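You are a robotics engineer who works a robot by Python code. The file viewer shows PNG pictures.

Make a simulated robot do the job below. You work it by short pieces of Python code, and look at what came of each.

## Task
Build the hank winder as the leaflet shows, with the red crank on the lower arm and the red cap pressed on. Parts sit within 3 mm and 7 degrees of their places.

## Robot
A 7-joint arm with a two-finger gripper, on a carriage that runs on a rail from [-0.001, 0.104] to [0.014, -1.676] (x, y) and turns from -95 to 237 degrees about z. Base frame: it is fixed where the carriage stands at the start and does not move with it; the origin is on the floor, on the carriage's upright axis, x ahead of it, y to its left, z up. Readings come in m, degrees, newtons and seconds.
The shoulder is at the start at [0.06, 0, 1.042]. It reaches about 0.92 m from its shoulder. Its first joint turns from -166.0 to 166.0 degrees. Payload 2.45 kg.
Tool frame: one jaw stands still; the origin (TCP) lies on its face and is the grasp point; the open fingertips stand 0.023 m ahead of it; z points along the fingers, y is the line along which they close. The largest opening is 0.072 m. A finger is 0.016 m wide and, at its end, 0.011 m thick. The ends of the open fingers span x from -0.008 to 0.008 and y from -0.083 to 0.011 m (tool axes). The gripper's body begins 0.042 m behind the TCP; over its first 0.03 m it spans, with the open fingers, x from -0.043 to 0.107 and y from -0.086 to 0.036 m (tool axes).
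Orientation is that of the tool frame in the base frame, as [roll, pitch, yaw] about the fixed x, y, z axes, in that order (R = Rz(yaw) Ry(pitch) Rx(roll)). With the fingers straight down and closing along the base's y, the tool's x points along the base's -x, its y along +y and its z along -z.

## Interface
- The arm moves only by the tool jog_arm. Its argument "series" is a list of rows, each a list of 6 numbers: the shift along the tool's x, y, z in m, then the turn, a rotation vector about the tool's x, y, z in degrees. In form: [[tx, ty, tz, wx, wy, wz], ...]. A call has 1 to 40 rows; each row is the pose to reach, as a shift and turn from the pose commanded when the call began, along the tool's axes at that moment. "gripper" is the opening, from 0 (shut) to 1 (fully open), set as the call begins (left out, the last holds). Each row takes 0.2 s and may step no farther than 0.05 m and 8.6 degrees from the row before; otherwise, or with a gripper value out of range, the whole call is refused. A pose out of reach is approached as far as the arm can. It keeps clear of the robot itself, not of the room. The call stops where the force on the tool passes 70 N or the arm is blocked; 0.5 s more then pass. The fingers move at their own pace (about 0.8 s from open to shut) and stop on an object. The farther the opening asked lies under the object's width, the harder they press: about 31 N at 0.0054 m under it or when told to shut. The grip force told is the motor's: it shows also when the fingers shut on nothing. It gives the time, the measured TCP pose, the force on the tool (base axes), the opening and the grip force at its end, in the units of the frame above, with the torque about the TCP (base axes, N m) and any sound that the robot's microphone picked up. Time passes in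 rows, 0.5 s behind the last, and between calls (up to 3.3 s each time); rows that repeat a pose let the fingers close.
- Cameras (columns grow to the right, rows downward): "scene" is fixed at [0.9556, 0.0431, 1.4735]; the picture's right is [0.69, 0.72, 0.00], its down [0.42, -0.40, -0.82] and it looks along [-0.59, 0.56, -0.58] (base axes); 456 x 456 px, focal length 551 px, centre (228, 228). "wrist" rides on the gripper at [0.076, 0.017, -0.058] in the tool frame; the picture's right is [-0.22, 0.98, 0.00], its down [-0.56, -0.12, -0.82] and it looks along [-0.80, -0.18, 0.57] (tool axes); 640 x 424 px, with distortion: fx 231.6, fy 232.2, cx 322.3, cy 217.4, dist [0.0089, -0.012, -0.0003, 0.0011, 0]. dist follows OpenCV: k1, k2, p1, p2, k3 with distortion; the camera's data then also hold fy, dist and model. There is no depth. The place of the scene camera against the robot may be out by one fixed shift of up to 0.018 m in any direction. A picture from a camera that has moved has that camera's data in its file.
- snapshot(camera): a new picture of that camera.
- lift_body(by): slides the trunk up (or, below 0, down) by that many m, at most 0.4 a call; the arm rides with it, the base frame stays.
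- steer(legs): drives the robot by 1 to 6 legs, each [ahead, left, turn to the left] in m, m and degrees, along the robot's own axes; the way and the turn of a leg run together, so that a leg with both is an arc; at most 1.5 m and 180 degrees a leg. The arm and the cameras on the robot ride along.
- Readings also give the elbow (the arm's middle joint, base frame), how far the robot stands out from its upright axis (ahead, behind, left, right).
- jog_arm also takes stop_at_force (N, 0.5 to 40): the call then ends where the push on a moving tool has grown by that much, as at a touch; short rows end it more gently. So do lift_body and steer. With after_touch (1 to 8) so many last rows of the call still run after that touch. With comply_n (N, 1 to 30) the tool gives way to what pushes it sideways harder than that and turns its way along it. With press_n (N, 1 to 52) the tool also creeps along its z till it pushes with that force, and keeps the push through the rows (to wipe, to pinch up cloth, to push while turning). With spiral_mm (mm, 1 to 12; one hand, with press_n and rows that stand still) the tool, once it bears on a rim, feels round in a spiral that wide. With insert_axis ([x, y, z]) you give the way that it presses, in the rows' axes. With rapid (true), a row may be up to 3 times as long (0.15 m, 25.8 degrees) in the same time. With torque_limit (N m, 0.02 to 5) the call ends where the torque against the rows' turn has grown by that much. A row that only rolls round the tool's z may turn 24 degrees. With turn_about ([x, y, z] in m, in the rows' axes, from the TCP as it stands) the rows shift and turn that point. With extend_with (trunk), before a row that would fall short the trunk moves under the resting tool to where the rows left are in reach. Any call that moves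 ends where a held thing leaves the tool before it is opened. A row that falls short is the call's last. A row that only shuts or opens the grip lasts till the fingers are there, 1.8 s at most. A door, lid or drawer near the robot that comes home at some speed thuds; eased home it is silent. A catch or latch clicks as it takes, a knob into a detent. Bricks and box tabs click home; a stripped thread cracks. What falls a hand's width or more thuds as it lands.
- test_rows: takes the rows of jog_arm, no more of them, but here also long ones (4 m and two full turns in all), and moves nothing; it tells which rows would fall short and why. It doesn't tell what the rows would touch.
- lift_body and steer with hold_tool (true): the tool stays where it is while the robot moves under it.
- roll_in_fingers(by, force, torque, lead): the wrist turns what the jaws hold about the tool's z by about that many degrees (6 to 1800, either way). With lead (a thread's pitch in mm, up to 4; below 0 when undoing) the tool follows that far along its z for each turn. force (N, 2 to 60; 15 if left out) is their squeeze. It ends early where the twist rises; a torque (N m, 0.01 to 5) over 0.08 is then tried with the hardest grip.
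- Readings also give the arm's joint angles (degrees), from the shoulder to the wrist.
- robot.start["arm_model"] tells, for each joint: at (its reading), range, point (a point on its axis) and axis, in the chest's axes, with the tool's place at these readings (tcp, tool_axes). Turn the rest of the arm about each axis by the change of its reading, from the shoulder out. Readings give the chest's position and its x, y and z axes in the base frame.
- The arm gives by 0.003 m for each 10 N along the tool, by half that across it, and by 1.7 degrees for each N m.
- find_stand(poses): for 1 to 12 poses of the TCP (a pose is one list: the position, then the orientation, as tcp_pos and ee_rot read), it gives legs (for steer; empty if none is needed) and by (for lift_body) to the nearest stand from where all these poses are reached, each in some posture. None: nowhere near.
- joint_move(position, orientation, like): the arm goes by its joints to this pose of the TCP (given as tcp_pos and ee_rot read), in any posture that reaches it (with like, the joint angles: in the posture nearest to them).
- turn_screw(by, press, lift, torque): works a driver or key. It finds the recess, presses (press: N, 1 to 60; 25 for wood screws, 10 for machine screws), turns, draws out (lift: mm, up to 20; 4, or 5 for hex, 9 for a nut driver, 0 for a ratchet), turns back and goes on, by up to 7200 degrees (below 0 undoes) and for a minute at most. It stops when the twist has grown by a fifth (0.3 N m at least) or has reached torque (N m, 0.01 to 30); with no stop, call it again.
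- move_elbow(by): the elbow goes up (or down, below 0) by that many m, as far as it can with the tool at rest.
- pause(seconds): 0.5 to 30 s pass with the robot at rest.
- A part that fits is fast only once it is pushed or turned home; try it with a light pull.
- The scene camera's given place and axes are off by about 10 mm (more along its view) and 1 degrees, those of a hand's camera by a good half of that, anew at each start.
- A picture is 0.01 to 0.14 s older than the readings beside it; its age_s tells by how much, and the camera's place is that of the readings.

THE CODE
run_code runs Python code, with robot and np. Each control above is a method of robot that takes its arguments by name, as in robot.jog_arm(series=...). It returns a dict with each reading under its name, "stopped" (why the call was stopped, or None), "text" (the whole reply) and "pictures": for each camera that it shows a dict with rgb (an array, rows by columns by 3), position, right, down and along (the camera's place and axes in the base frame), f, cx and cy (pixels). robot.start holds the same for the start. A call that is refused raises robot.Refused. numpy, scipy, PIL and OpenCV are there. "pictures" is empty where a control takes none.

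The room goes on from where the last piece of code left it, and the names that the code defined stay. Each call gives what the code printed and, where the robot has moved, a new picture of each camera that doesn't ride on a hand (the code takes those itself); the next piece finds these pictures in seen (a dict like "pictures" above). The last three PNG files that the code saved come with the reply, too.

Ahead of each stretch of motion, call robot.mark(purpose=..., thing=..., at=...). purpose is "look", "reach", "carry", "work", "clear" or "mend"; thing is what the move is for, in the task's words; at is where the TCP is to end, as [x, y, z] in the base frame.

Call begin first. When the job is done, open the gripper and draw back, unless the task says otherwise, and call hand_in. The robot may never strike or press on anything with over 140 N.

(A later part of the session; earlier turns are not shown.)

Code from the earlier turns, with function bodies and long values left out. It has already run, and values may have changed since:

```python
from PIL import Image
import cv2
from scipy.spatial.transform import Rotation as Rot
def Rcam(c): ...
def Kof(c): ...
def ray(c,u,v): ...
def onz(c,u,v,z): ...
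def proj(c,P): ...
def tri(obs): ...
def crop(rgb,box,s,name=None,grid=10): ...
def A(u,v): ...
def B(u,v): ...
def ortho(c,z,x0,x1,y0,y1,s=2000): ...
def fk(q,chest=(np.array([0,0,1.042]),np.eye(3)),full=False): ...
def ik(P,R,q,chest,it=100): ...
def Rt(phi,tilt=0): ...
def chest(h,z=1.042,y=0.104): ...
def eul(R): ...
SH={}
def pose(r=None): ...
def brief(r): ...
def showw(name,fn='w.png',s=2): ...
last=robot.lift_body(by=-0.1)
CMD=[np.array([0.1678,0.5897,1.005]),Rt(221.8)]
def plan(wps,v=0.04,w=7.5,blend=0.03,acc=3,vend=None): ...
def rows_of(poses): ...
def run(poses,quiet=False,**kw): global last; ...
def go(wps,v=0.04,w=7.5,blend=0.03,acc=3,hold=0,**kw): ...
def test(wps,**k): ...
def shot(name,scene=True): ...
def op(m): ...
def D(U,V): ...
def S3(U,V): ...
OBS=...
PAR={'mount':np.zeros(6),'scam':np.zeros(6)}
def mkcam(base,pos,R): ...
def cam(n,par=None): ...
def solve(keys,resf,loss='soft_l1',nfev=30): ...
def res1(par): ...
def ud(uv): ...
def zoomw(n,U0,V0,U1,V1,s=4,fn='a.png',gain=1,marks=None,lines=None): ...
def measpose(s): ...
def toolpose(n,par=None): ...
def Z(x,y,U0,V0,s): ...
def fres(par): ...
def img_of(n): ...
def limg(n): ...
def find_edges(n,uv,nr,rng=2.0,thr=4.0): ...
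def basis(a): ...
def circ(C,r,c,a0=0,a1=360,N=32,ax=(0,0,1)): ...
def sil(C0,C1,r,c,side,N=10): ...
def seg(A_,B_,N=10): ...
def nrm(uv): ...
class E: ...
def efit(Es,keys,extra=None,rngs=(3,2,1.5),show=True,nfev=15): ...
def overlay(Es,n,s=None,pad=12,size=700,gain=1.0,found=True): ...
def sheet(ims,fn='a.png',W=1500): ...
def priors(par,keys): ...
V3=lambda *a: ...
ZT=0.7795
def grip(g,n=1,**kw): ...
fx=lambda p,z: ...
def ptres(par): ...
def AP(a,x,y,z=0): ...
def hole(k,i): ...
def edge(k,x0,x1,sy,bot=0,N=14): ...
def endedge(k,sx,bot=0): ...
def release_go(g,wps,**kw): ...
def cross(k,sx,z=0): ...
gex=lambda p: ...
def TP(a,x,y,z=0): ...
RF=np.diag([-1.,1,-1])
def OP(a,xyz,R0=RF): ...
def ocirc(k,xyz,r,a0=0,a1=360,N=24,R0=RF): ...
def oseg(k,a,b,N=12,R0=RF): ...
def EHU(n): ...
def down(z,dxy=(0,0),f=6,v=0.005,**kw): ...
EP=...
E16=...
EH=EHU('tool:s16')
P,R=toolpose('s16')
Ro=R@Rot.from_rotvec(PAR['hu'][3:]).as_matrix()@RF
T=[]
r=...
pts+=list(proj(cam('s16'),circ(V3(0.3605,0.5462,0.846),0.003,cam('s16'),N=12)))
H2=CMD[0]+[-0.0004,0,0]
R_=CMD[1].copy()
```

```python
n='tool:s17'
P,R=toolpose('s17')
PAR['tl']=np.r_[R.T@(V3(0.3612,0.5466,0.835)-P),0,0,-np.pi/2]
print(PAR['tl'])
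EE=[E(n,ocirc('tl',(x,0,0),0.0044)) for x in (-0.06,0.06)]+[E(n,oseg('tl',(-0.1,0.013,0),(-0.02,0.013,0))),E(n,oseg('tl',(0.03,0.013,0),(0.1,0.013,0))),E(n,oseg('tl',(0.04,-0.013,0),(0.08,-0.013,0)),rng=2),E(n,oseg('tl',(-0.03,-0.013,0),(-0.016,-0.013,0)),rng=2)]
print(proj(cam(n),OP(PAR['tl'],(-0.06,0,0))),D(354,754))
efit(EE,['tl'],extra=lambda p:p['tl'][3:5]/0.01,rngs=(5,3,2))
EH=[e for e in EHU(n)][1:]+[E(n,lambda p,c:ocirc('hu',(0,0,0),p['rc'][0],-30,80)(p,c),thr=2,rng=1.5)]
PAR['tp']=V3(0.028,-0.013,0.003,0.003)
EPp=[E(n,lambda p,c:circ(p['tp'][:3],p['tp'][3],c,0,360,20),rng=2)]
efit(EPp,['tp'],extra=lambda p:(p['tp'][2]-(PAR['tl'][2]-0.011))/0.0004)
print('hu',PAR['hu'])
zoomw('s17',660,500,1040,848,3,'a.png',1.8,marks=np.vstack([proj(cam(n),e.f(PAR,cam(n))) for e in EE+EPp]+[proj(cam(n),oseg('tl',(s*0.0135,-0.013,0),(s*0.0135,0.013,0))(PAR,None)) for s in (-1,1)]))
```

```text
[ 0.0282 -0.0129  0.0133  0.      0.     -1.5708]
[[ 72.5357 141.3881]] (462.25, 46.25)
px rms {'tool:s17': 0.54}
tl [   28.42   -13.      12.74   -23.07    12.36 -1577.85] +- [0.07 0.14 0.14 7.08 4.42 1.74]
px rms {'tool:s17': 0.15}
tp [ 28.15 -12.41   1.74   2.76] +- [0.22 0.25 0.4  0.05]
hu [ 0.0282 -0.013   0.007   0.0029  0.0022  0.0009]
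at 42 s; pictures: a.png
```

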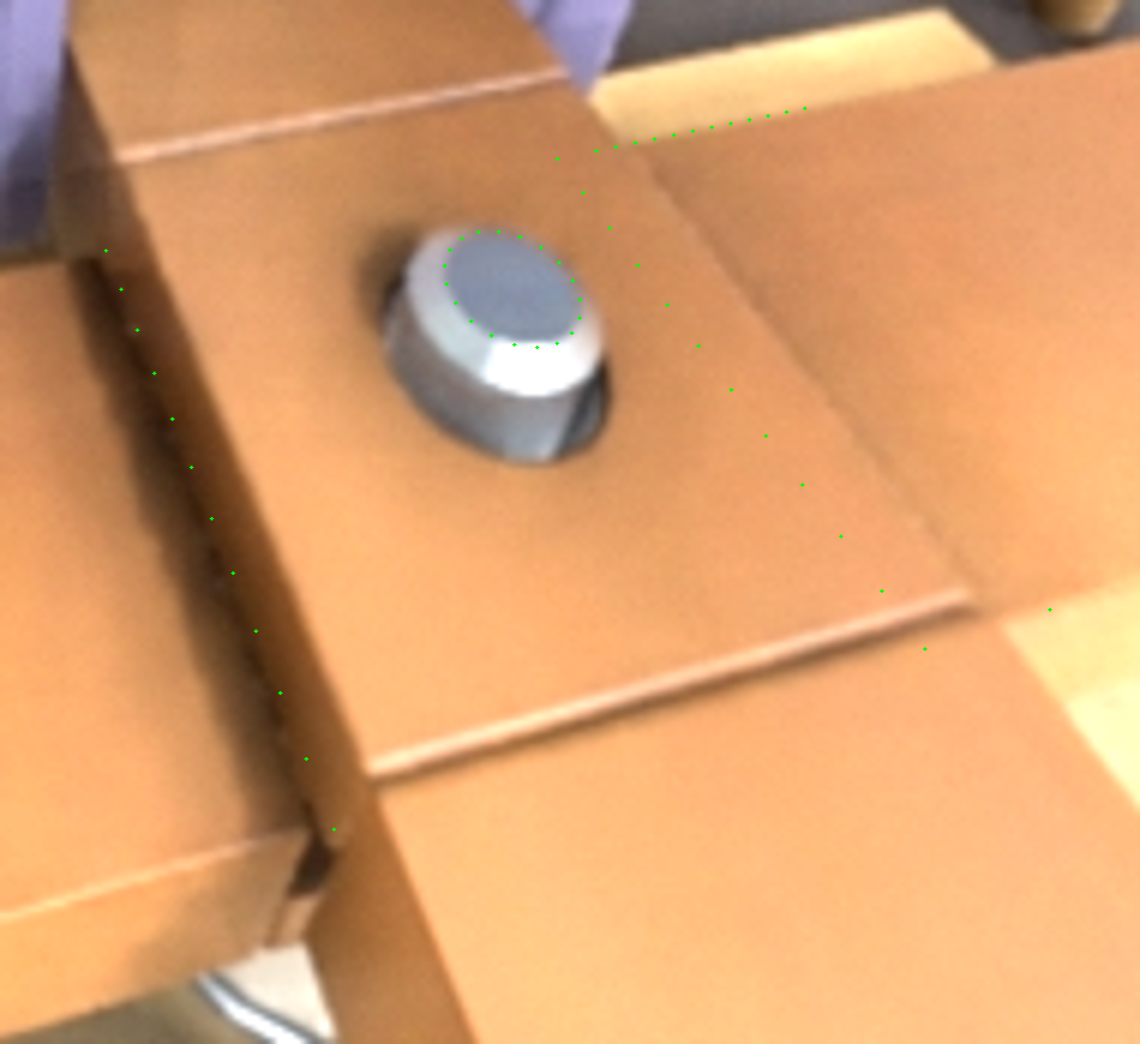

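```python
PAR['tl']=np.r_[R.T@(V3(0.3612,0.5466,0.835)-P),0,0,np.pi/2]
print(proj(cam(n),OP(PAR['tl'],(-0.06,0,0))),D(354,754))
EE=[E(n,ocirc('tl',(x,0,0),0.0044)) for x in (-0.06,0.06)]+[E(n,oseg('tl',(-0.1,0.013,0),(-0.025,0.013,0))),E(n,oseg('tl',(0.03,0.013,0),(0.1,0.013,0))),E(n,oseg('tl',(0.04,-0.013,0),(0.08,-0.013,0)),rng=2),E(n,oseg('tl',(-0.03,-0.013,0),(-0.016,-0.013,0)),rng=2)]
efit(EE,['tl'],extra=lambda p:p['tl'][3:5]/0.01,rngs=(5,3,2))
zoomw('s17',660,500,1040,848,3,'a.png',1.8,marks=np.vstack([proj(cam(n),e.f(PAR,cam(n))) for e in EE]+[proj(cam(n),oseg('tl',(s*0.0135,-0.013,0),(s*0.0135,0.013,0))(PAR,None)) for s in (-1,1)]))
```

```text
[[460.3189  48.0469]] (462.25, 46.25)
px rms {'tool:s17': 0.67}
tl [  28.31  -12.92   12.86   22.18   28.41 1565.44] +- [0.05 0.1  0.11 3.76 5.41 1.33]
at 42 s; pictures: a.png
```

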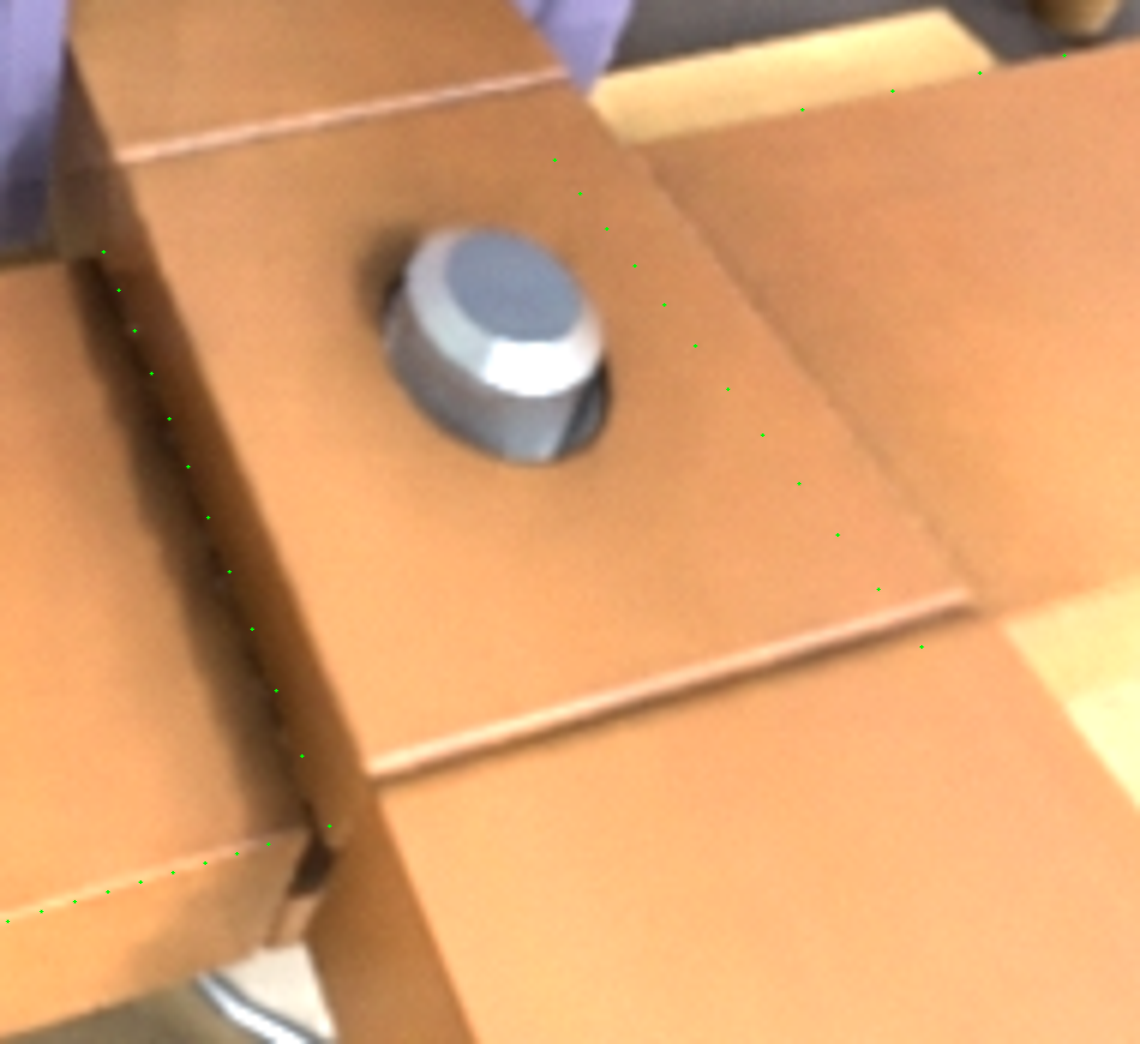

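```python
H2=CMD[0]+[-0.0008,0,0]; R_=CMD[1].copy()
go([(V3(H2[0],H2[1],0.8492),None),(V3(H2[0],H2[1],0.841),None)],v=0.0015,blend=0.0002,acc=1,stop_at_force=8)
CMD[0][:2]=H2[:2]; CMD[1]=R_
shot('s18'); showw('s18','a.png')
```

```text
{'t': 43.4, 'stopped': None, 'tcp_pos': [0.3476, 0.5738, 0.842], 'ee_rot': [179.9, 0.0, -89.8], 'force': [0.7, -1.2, -0.7], 'ft_torque': [0.04, 0.01, -0.01], 'opening': 0.0248, 'grip_force': 30.7, 'joint angles': [-8.6, 38.6, 6.7, 99.0, -19.0, 49.7, -43.1]}
   ["joints allow a turn about the tool's z of: [330.0, -160.0]"]
  meas-cmd mm [ 0.8 -1.   1. ] deg [-0.    0.1  -0.25] chest [-0.0008, 0.1, 0.9414]
at 43 s; pictures: scene, a.png
```

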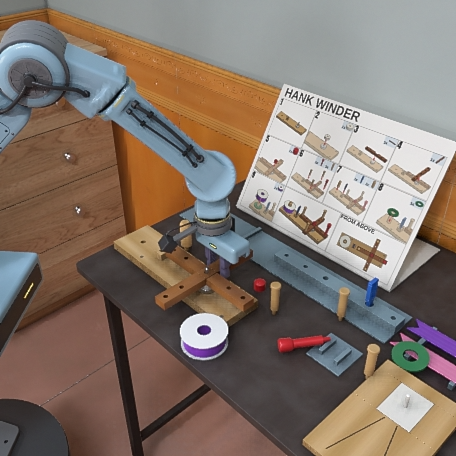

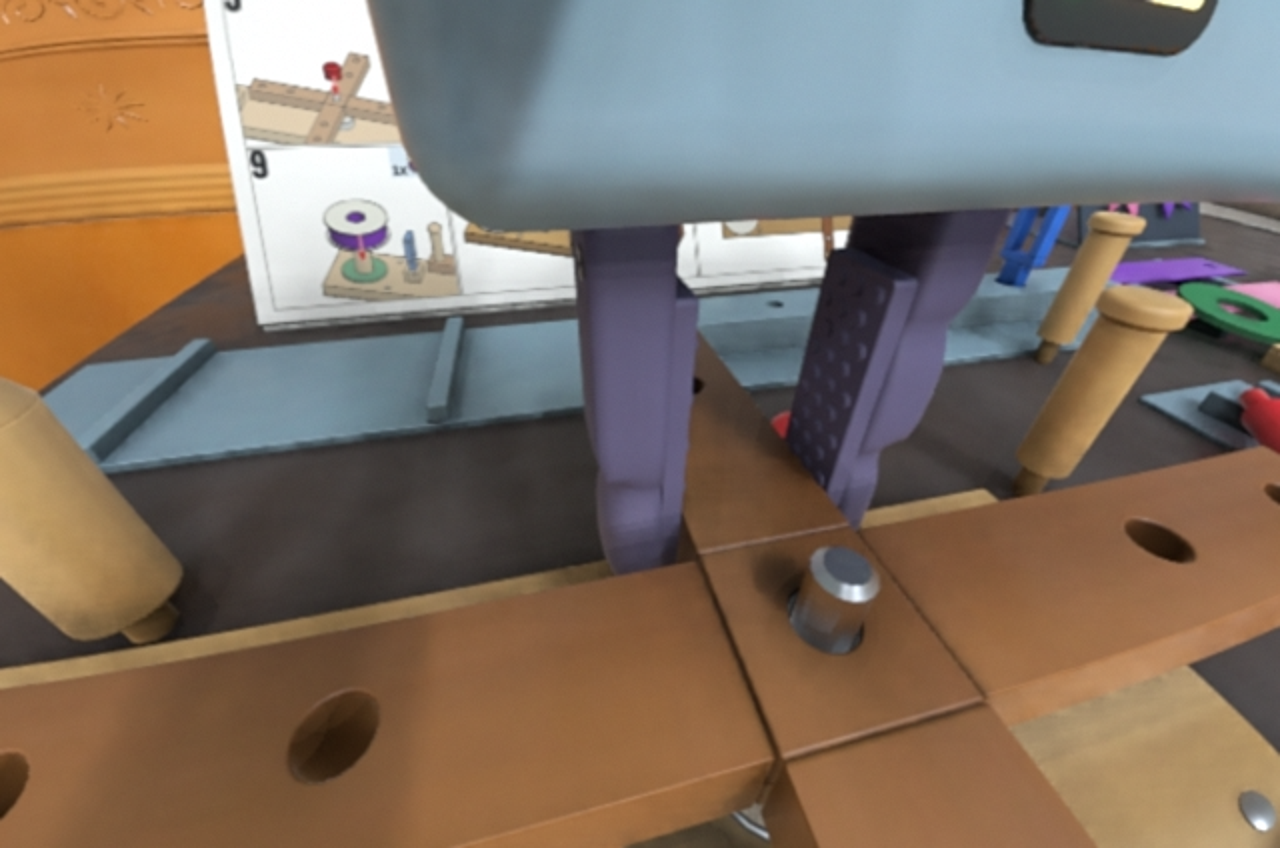

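```python
print(tri([(cam('s7'),*D(416,574)),(cam('s8'),*D(374,472)),(cam('s4'),*D(301,402)),(cam('s2'),*D(739,464))]))
PAR['cap']=V3(0.416,0.632,0.7945,0.011)
EC=[]
for n in ['s7','s11','s8','s4','s9','s2','scene']:
    EC+=[E(n,lambda p,c:circ(p['cap'][:3],p['cap'][3],c,100,260,14),sig=1),E(n,lambda p,c:circ(V3(*p['cap'][:2],0.7795),p['cap'][3],c,-70,70,14))]+[E(n,lambda p,c,s=s:sil(V3(*p['cap'][:2],0.781),V3(*p['cap'][:2],0.791),p['cap'][3],c,s,6)) for s in (1,-1)]
efit(EC,['cap'],rngs=(5,3,2))
sheet([overlay(EC,n,size=350,gain=1.5) for n in ['s7','s11','s8','s4','s9','scene']])
```

```text
(array([0.4163, 0.6332, 0.7944]), [0.0003, 0.0006, 0.0008, 0.0001])
px rms {'s7': 0.37, 's9': 0.73, 's8': 0.3, 's4': 0.81, 's11': 0.27, 's2': 0.45, 'scene': 0.44}
cap [415.02 633.18 794.34  11.01] +- [0.09 0.06 0.19 0.06]
at 43 s; pictures: a.png
```

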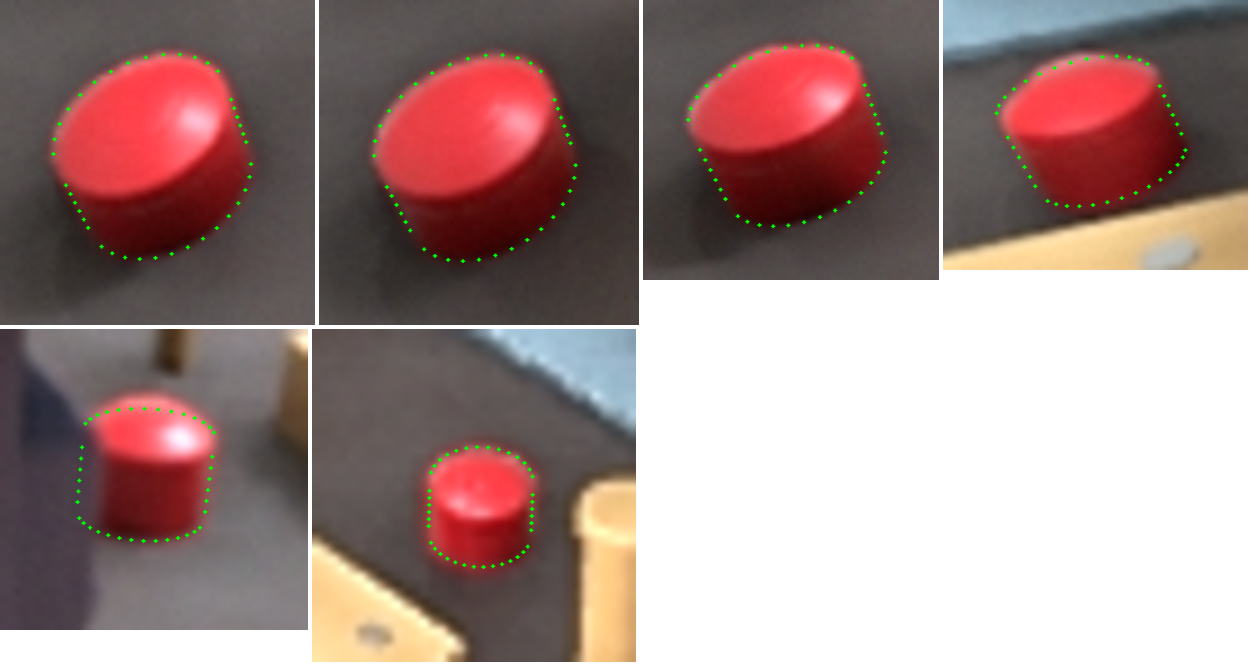

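```python
R=Rt(180); G=V3(0.415,0.6332+0.011+0.0012,ZT+0.004+0.023)
robot.mark(purpose='reach',thing='red cap',at=list(G))
C=CMD[0].copy()
release_go(op(0.033),[(C+[-0.002,0,0.006],None),(C+[-0.003,0,0.045],None),(G+[0,0,0.08],R),(G+[0,0,0.028],R)],blend=0.015)
shot('s19'); showw('s19','a.png')
PAR['d_s19']=np.zeros(6)
n='s19'
E19=[E(n,lambda p,c:circ(p['cap'][:3],p['cap'][3],c,100,200,14),sig=1),E(n,lambda p,c:circ(V3(*p['cap'][:2],0.7795),p['cap'][3],c,-70,70,14))]+[E(n,lambda p,c,s=s:sil(V3(*p['cap'][:2],0.781),V3(*p['cap'][:2],0.791),p['cap'][3],c,s,6)) for s in (1,-1)]
efit(E19,['d_s19'],rngs=(4,2))
P,R=toolpose(n); print('cap in tool',R.T@(PAR['cap'][:3]-P))
sheet([overlay(E19,n,size=500,gain=1.5)],'b.png')
```

```text
{'t': 47.7, 'stopped': None, 'tcp_pos': [0.415, 0.6446, 0.834], 'ee_rot': [-179.8, -0.2, -180.0], 'force': [-0.3, -0.1, -0.8], 'ft_torque': [0.0, 0.0, -0.01], 'opening': 0.0329, 'grip_force': 0.0, 'joint angles': [-20.0, 51.8, -15.2, 73.7, -3.7, 66.3, 26.0]}
   ["joints allow a turn about the tool's z of: [230.0, -230.0]"]
  meas-cmd mm [ 0.  -0.8 -0.5] deg [-0.2  0.2  0. ] chest [-0.0009, 0.1, 0.9414]
numpy/_core/fromnumeric.py:3860: RuntimeWarning: Mean of empty slice.
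  return _methods._mean(a, axis=axis, dtype=dtype,
numpy/_core/_methods.py:144: RuntimeWarning: invalid value encountered in scalar divide
  ret = ret.dtype.type(ret / rcount)
px rms {'s19': nan}
d_s19 [0. 0. 0. 0. 0. 0.] +- [0.5  0.5  0.5  2.09 2.09 2.09]
cap in tool [ 0.0001 -0.0126  0.0392]
at 48 s; pictures: scene, a.png, b.png
```

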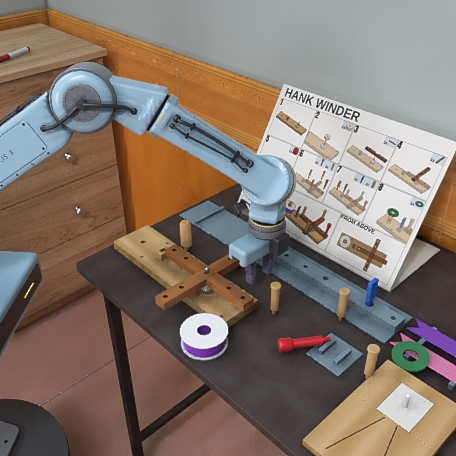

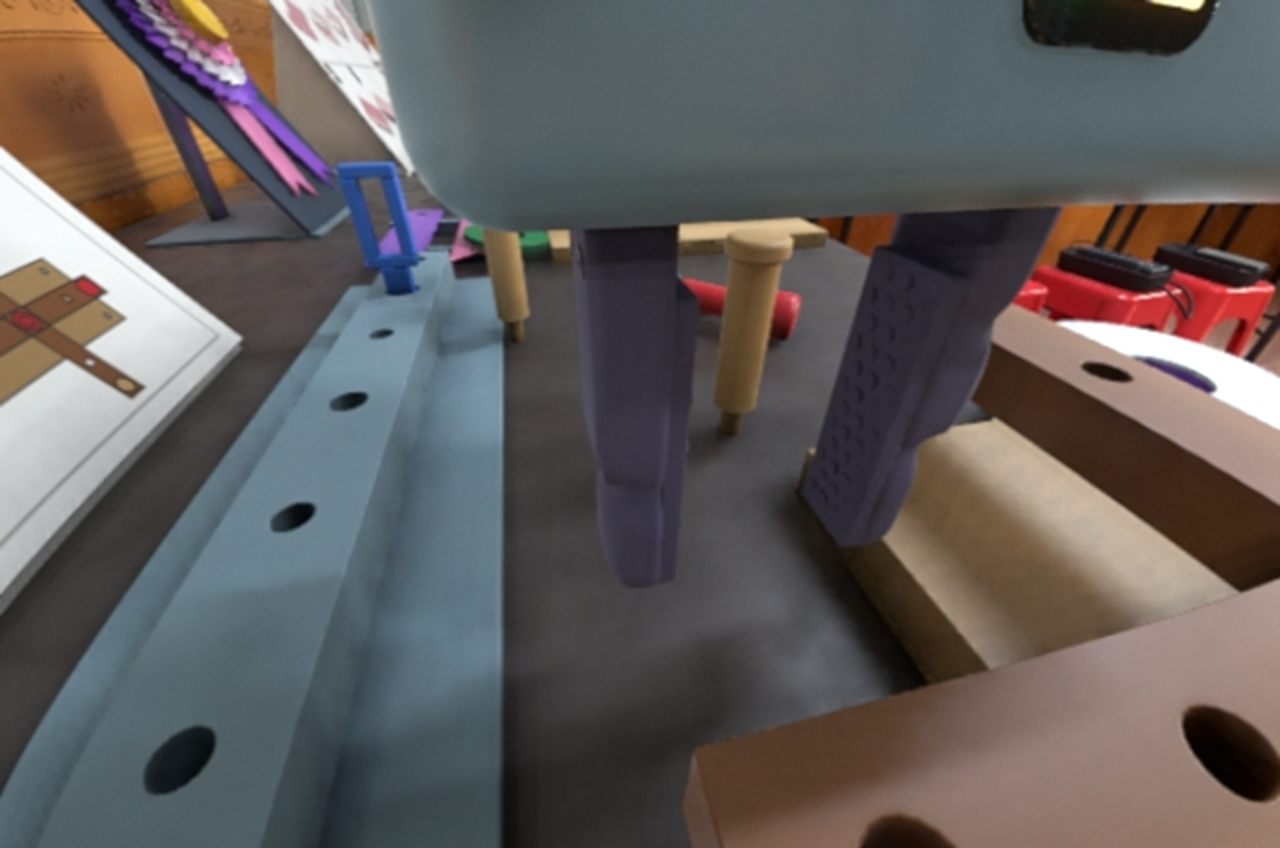

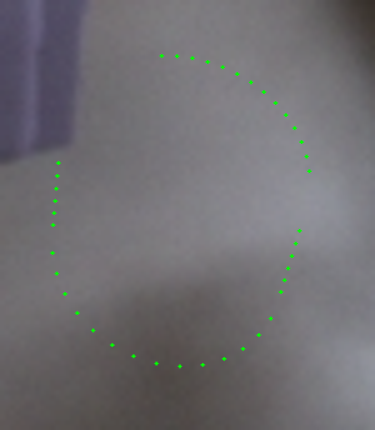

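```python
a=SH['s18']['s']['rgb']; b=SH['s19']['s']['rgb']
print(last['text'])
crop(b,(60,150,456,456),4,'a.png')
d=np.abs(a.astype(int)-b.astype(int)).sum(2)
Image.fromarray(np.clip(d*2,0,255).astype(np.uint8)).resize((912,912)).save('b.png')
def redblobs(im):
    f=im.astype(int); m=((f[...,0]>1.9*f[...,1])&(f[...,0]>1.7*f[...,2])&(f[...,0]>70)&(f[...,2]>0.7*f[...,1])).astype(np.uint8)
    k,lab,st,ce=cv2.connectedComponentsWithStats(m); return [(ce[i].round(1),st[i,4]) for i in range(1,k) if st[i,4]>3]
print(redblobs(a)); print(redblobs(b)); print(redblobs(SH['s19']['w']['rgb']))
```

```text
t: 47.7
tcp_pos: [0.415, 0.6446, 0.834]
ee_rot: [-179.8, -0.2, -180.0]
force: [-0.3, -0.1, -0.8]
ft_torque: [0.0, 0.0, -0.01]
opening: 0.0329
grip_force: 0.0
joint angles: [-20.0, 51.8, -15.2, 73.7, -3.7, 66.3, 26.0]
elbow: [0.2132, 0.4366, 1.1642]
joints allow a turn about the tool's z of: [230.0, -230.0]
trunk travel left (down, up): [-0.425, 0.165]
robot x, y, heading: [0.0036, 0.1024, 42.1]
stands out: [0.728, 1.403, 0.289, 1.573]
chest position: [-0.0009, 0.1, 0.9414]
chest axes: [[0.7455, 0.6665, 0.0], [-0.6665, 0.7455, 0.0], [0.0, 0.0, 1.0]]
[(array([295.4, 150.6]), np.int32(20)), (array([275.4, 160.8]), np.int32(5)), (array([313.7, 223.5]), np.int32(14)), (array([327.4, 228.2]), np.int32(19)), (array([371.2, 255. ]), np.int32(10)), (array([384. , 261.3]), np.int32(9)), (array([258.7, 284.4]), np.int32(143)), (array([299.7, 342.2]), np.int32(551))]
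[(array([ 3.8, 57.5]), np.int32(42)), (array([295.4, 150.6]), np.int32(20)), (array([313.7, 223.5]), np.int32(14)), (array([327.3, 228.4]), np.int32(18)), (array([371.2, 255. ]), np.int32(10)), (array([384. , 261.5]), np.int32(10)), (array([299.6, 342.2]), np.int32(552))]
[(array([ 64.2, 271.7]), np.int32(2825)), (array([246.7, 268.2]), np.int32(186)), (array([626.1, 262.9]), np.int32(89)), (array([285.6, 276.3]), np.int32(207)), (array([595.6, 279.5]), np.int32(70))]
at 48 s; pictures: a.png, b.png
```

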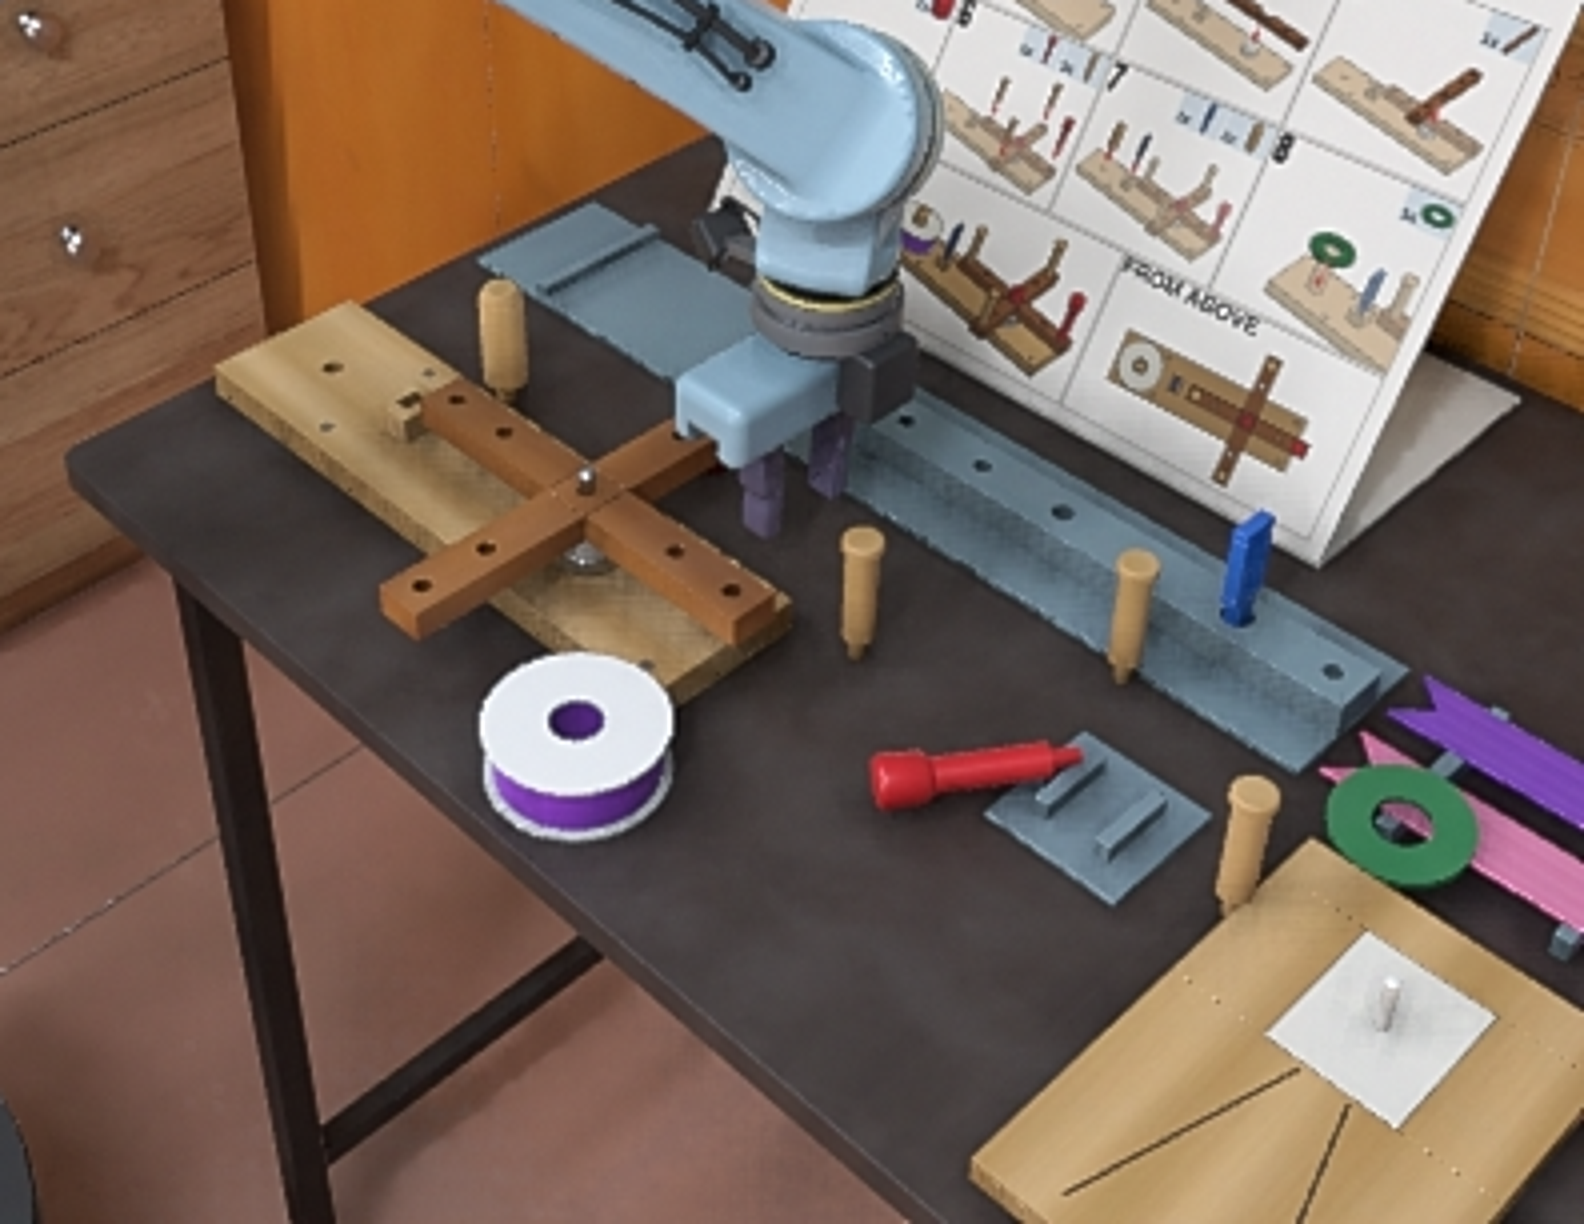

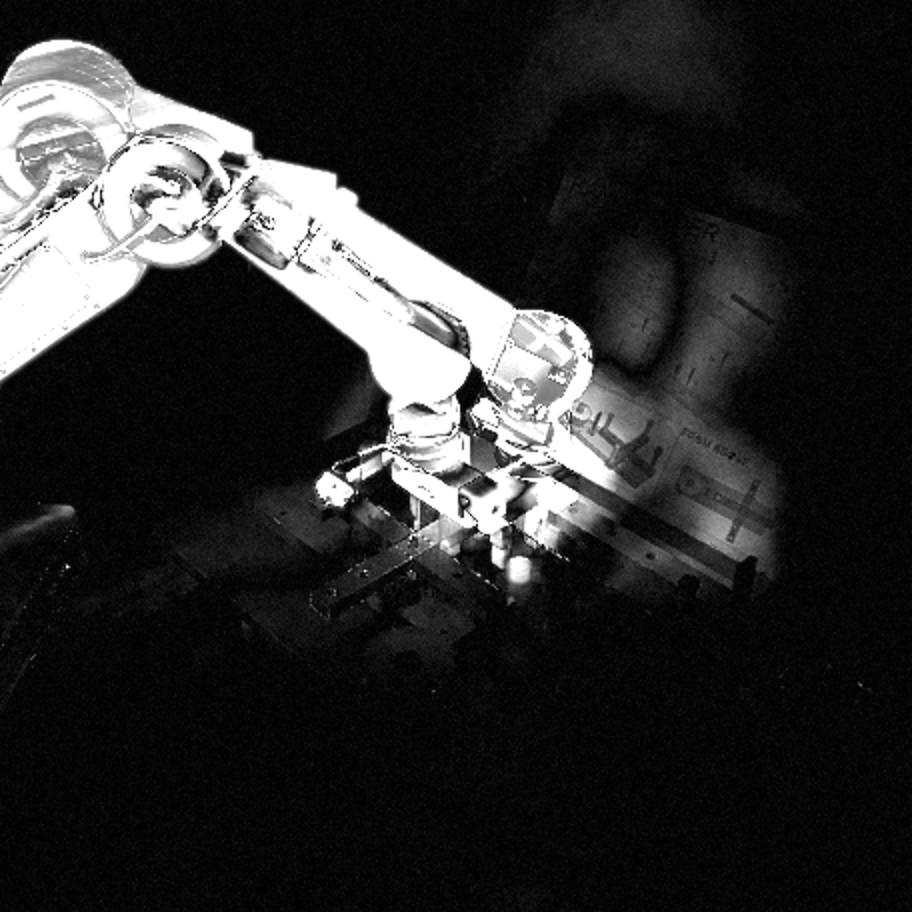

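```python
s2=robot.snapshot(camera='scene')['pictures']['scene']
acc=[b.astype(float)]+[robot.snapshot(camera='scene')['pictures']['scene']['rgb'].astype(float) for _ in range(4)]
m=np.mean(acc,0)
crop(np.clip(m*1.6,0,255).astype(np.uint8),(210,240,280,300),16,'a.png')
c=cam('scene')
print(onz(c,238.7,267.5,0.7795),onz(c,238.7,267.5,0.79))
PAR['ua2']=V3(0.3613,0.5467,0.835,np.pi/2+0.003)
EU=[E('scene:s19',hole('ua2',i),rng=1.5) for i in (0,1)]+[E('s19',hole('ua2',3))]+[E('s19',edge('ua2',0.05,0.105,-1)),E('s19',endedge('ua2',1))]
efit(EU,['ua2'],extra=lambda p:(p['ua2'][:3]-V3(0.3613,0.5467,0.835))/0.0007)
```

```text
[0.3442 0.6465 0.7795] [0.3535 0.6374 0.79  ]
px rms {'s19': 0.61, 'scene:s19': 0.45}
ua2 [ 360.88  546.41  835.29 1571.16] +- [0.13 0.16 0.16 1.65]
at 48 s; pictures: a.png
```

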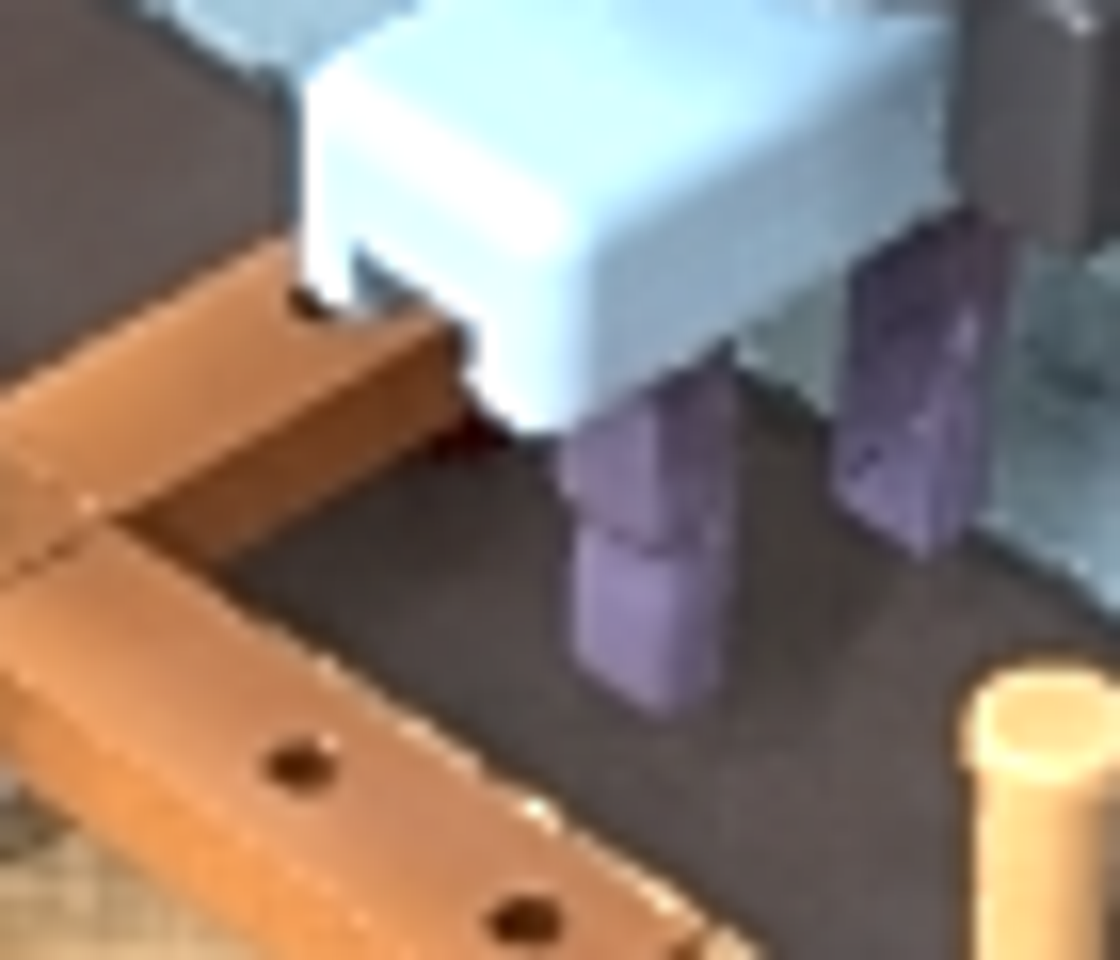

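```python
robot.mark(purpose='reach',thing='red cap',at=[0.335,0.667,0.8065])
C=CMD[0].copy()
go([(V3(C[0]-0.003,C[1],0.878),None),(V3(0.335,0.667,0.875),None),(V3(0.333,0.667,0.866),None)],blend=0.015)
shot('s20'); showw('s20','a.png')
```

```text
{'t': 49.5, 'stopped': None, 'tcp_pos': [0.3318, 0.6668, 0.8674], 'ee_rot': [-179.9, -0.1, 179.9], 'force': [-0.3, 0.7, -0.7], 'ft_torque': [0.01, 0.01, 0.03], 'opening': 0.0329, 'grip_force': 0.0, 'joint angles': [-28.7, 45.8, -16.0, 80.2, -4.1, 65.6, 33.5]}
   ["joints allow a turn about the tool's z of: [220.0, -240.0]"]
  meas-cmd mm [-1.2 -0.2  1.4] deg [-0.1  0.1 -0.1] chest [-0.0008, 0.1, 0.9414]
at 49 s; pictures: scene, a.png
```

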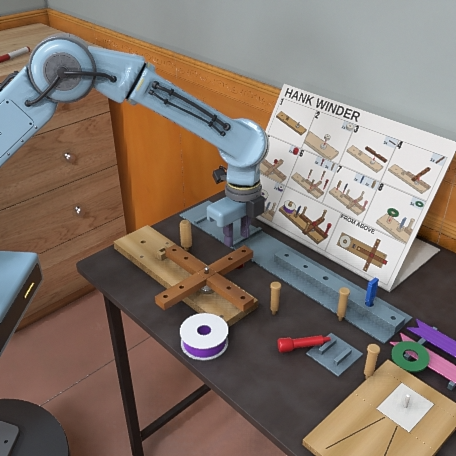

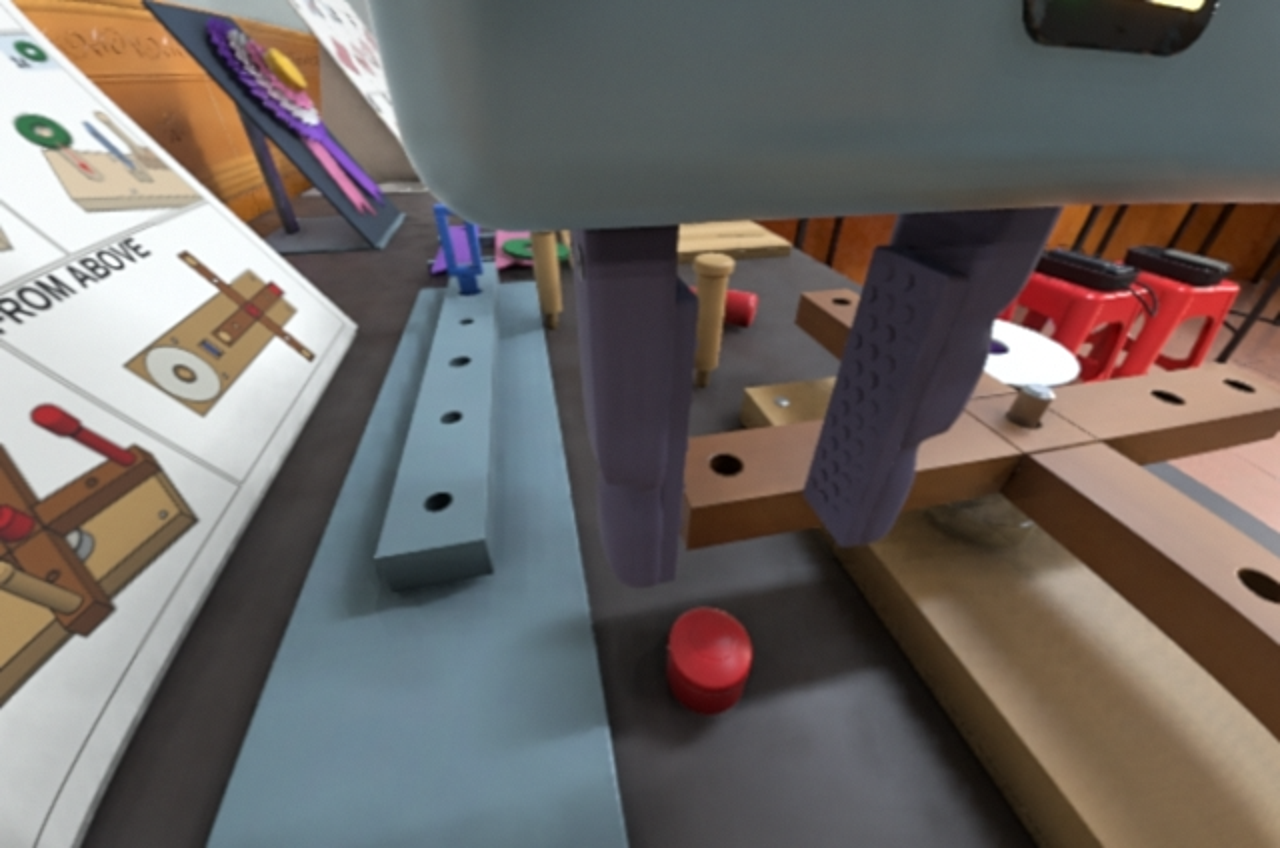

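```python
n='s20'; PAR['d_s20']=np.zeros(6)
OBS[n]=dict(R1=D(438,501),R2=D(451,416),SCb=D(782,402),p1t=D(714,261))
E20=[E(n,hole('ua2',i)) for i in (0,1,4)]+[E(n,edge('ua2',0.075,0.1,-1))]
efit(E20,['d_s20'],extra=ptres,rngs=(3,2))
PAR['cap2']=np.r_[onz(cam(n),*D(710,647),0.7955)[:2],0.7943,0.011]
def capE(n,k,z0=0.7795): return [E(n,lambda p,c:circ(p[k][:3],p[k][3],c,100,260,14),sig=1),E(n,lambda p,c:circ(V3(*p[k][:2],p[k][2]-0.0148),p[k][3],c,-70,70,14))]+[E(n,lambda p,c,s=s:sil(V3(*p[k][:2],p[k][2]-0.013),V3(*p[k][:2],p[k][2]-0.003),p[k][3],c,s,6)) for s in (1,-1)]
EC2=capE(n,'cap2')
efit(EC2,['cap2'],extra=lambda p:np.r_[(p['cap2'][2]-0.7943)/0.0002,(p['cap2'][3]-0.011)/0.0002],rngs=(4,2))
P,R=toolpose(n); print('cap in tool',R.T@(PAR['cap2'][:3]-P),'est-cmd',P-CMD[0])
ct=cam('tool:s4')
def ony(c,uv,y):
    o,r=ray(c,*uv); return o+r*(y-o[1])/r[1]
print('pad top corners',ony(ct,Z(836,82,560,200,2),-0.051),ony(ct,Z(983,138,560,200,2),-0.051),'finger top',ony(ct,Z(862,18,560,200,2),-0.056),ony(ct,Z(1105,15,560,200,2),-0.056))
sheet([overlay(EC2,n,size=500,gain=1.5)],'b.png')
```

```text
px rms {'s20': 0.14}
d_s20 [ 0.39 -0.12 -0.59 -0.89  1.9   1.94] +- [0.22 0.14 0.22 0.95 2.52 1.1 ]
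px rms {'s20': 0.4}
cap2 [335.9  651.7  794.3   10.91] +- [0.15 0.12 0.2  0.08]
cap in tool [-0.0031 -0.015   0.0714] est-cmd [ 0.0001 -0.0002 -0.0003]
pad top corners [-0.0059 -0.051  -0.0314] [ 0.0071 -0.051  -0.0311] finger top [-0.0103 -0.056  -0.0352] [ 0.0073 -0.056  -0.0391]
at 49 s; pictures: b.png
```

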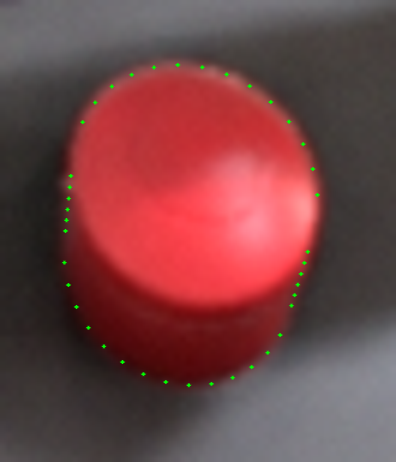

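```python
G=V3(0.3354,0.6517+0.011+0.0012+0.0002,ZT+0.004+0.023+0.0003)
R_=CMD[1].copy()
go([(V3(0.334,G[1],0.855),None),(V3(0.3345,G[1],0.825),None),(G,None)],v=0.012,blend=0.004,acc=2,stop_at_force=6)
shot('s21')
if last['stopped'] is None:
    EC2=capE('s21','cap2'); sheet([overlay(EC2,'s21',size=600,gain=1.5,pad=40)],'b.png')
```

```text
{'t': 52.3, 'stopped': None, 'tcp_pos': [0.3354, 0.6639, 0.8069], 'ee_rot': [-179.8, -0.1, 179.9], 'force': [-0.2, 0.3, 0.6], 'ft_torque': [-0.01, -0.03, 0.01], 'opening': 0.0329, 'grip_force': 0.0, 'joint angles': [-27.8, 50.3, -14.7, 82.6, -0.3, 57.4, 34.7]}
   ["joints allow a turn about the tool's z of: [220.0, -240.0]"]
  meas-cmd mm [ 0.  -0.2  0.1] deg [-0.2  0.1 -0.1] chest [-0.0009, 0.1, 0.9414]
at 52 s; pictures: scene, b.png
```

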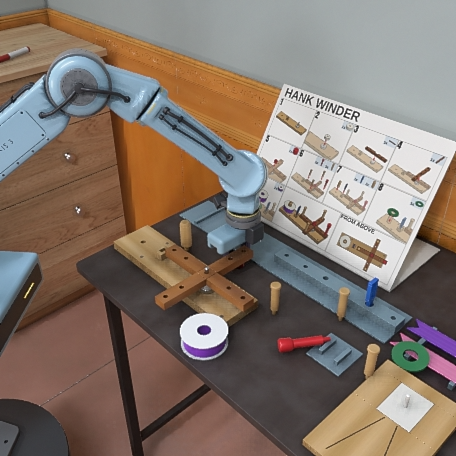

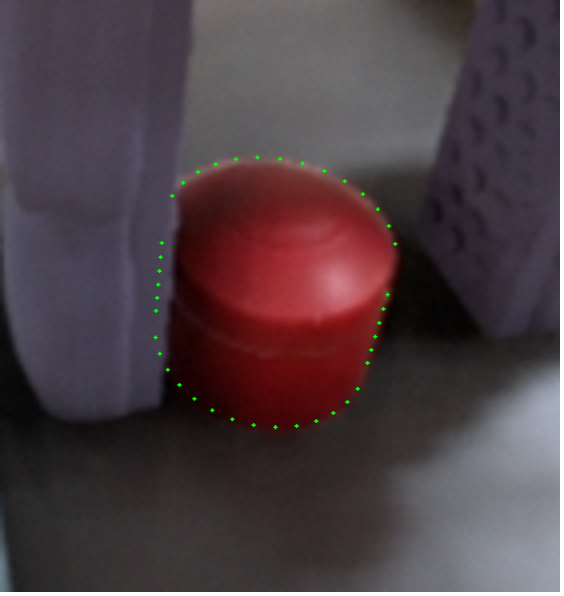

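```python
grip(0.0,2)
C=CMD[0].copy(); H=V3(0.3612-0.0005,0.5467+0.0100,0.896)
robot.mark(purpose='carry',thing='red cap',at=[H[0],H[1],0.863])
go([(C+[-0.006,0,0.012],None),(V3(C[0]-0.007,C[1],0.885),None),(H+[0,0.005,0.004],None),(H,None)],blend=0.012)
shot('s22'); showw('s22','a.png')
```

```text
{'t': 53.3, 'stopped': None, 'tcp_pos': [0.3354, 0.6638, 0.8068], 'ee_rot': [-179.9, -0.1, 179.9], 'force': [-0.4, 0.7, 0.0], 'ft_torque': [0.01, 0.01, 0.04], 'opening': 0.0208, 'grip_force': 30.5, 'joint angles': [-27.8, 50.3, -14.7, 82.6, -0.3, 57.4, 34.7]}
   ['mean force: [0.06, 0.04, -0.13]', "joints allow a turn about the tool's z of: [220.0, -240.0]"]
  meas-cmd mm [ 0.  -0.3  0. ] deg [-0.1  0.1 -0.1] chest [-0.0008, 0.1, 0.9414]
{'t': 55.1, 'stopped': None, 'tcp_pos': [0.3612, 0.5564, 0.896], 'ee_rot': [-179.9, -0.1, -180.0], 'force': [-0.6, 0.4, -0.4], 'ft_torque': [0.01, -0.01, 0.0], 'opening': 0.0208, 'grip_force': 30.9, 'joint angles': [-22.5, 34.0, -16.7, 98.0, -3.4, 58.3, 26.6]}
   ["joints allow a turn about the tool's z of: [250.0, -240.0]"]
  meas-cmd mm [ 0.5 -0.3  0. ] deg [-0.1  0.1  0. ] chest [-0.0009, 0.1, 0.9414]
at 55 s; pictures: scene, a.png
```

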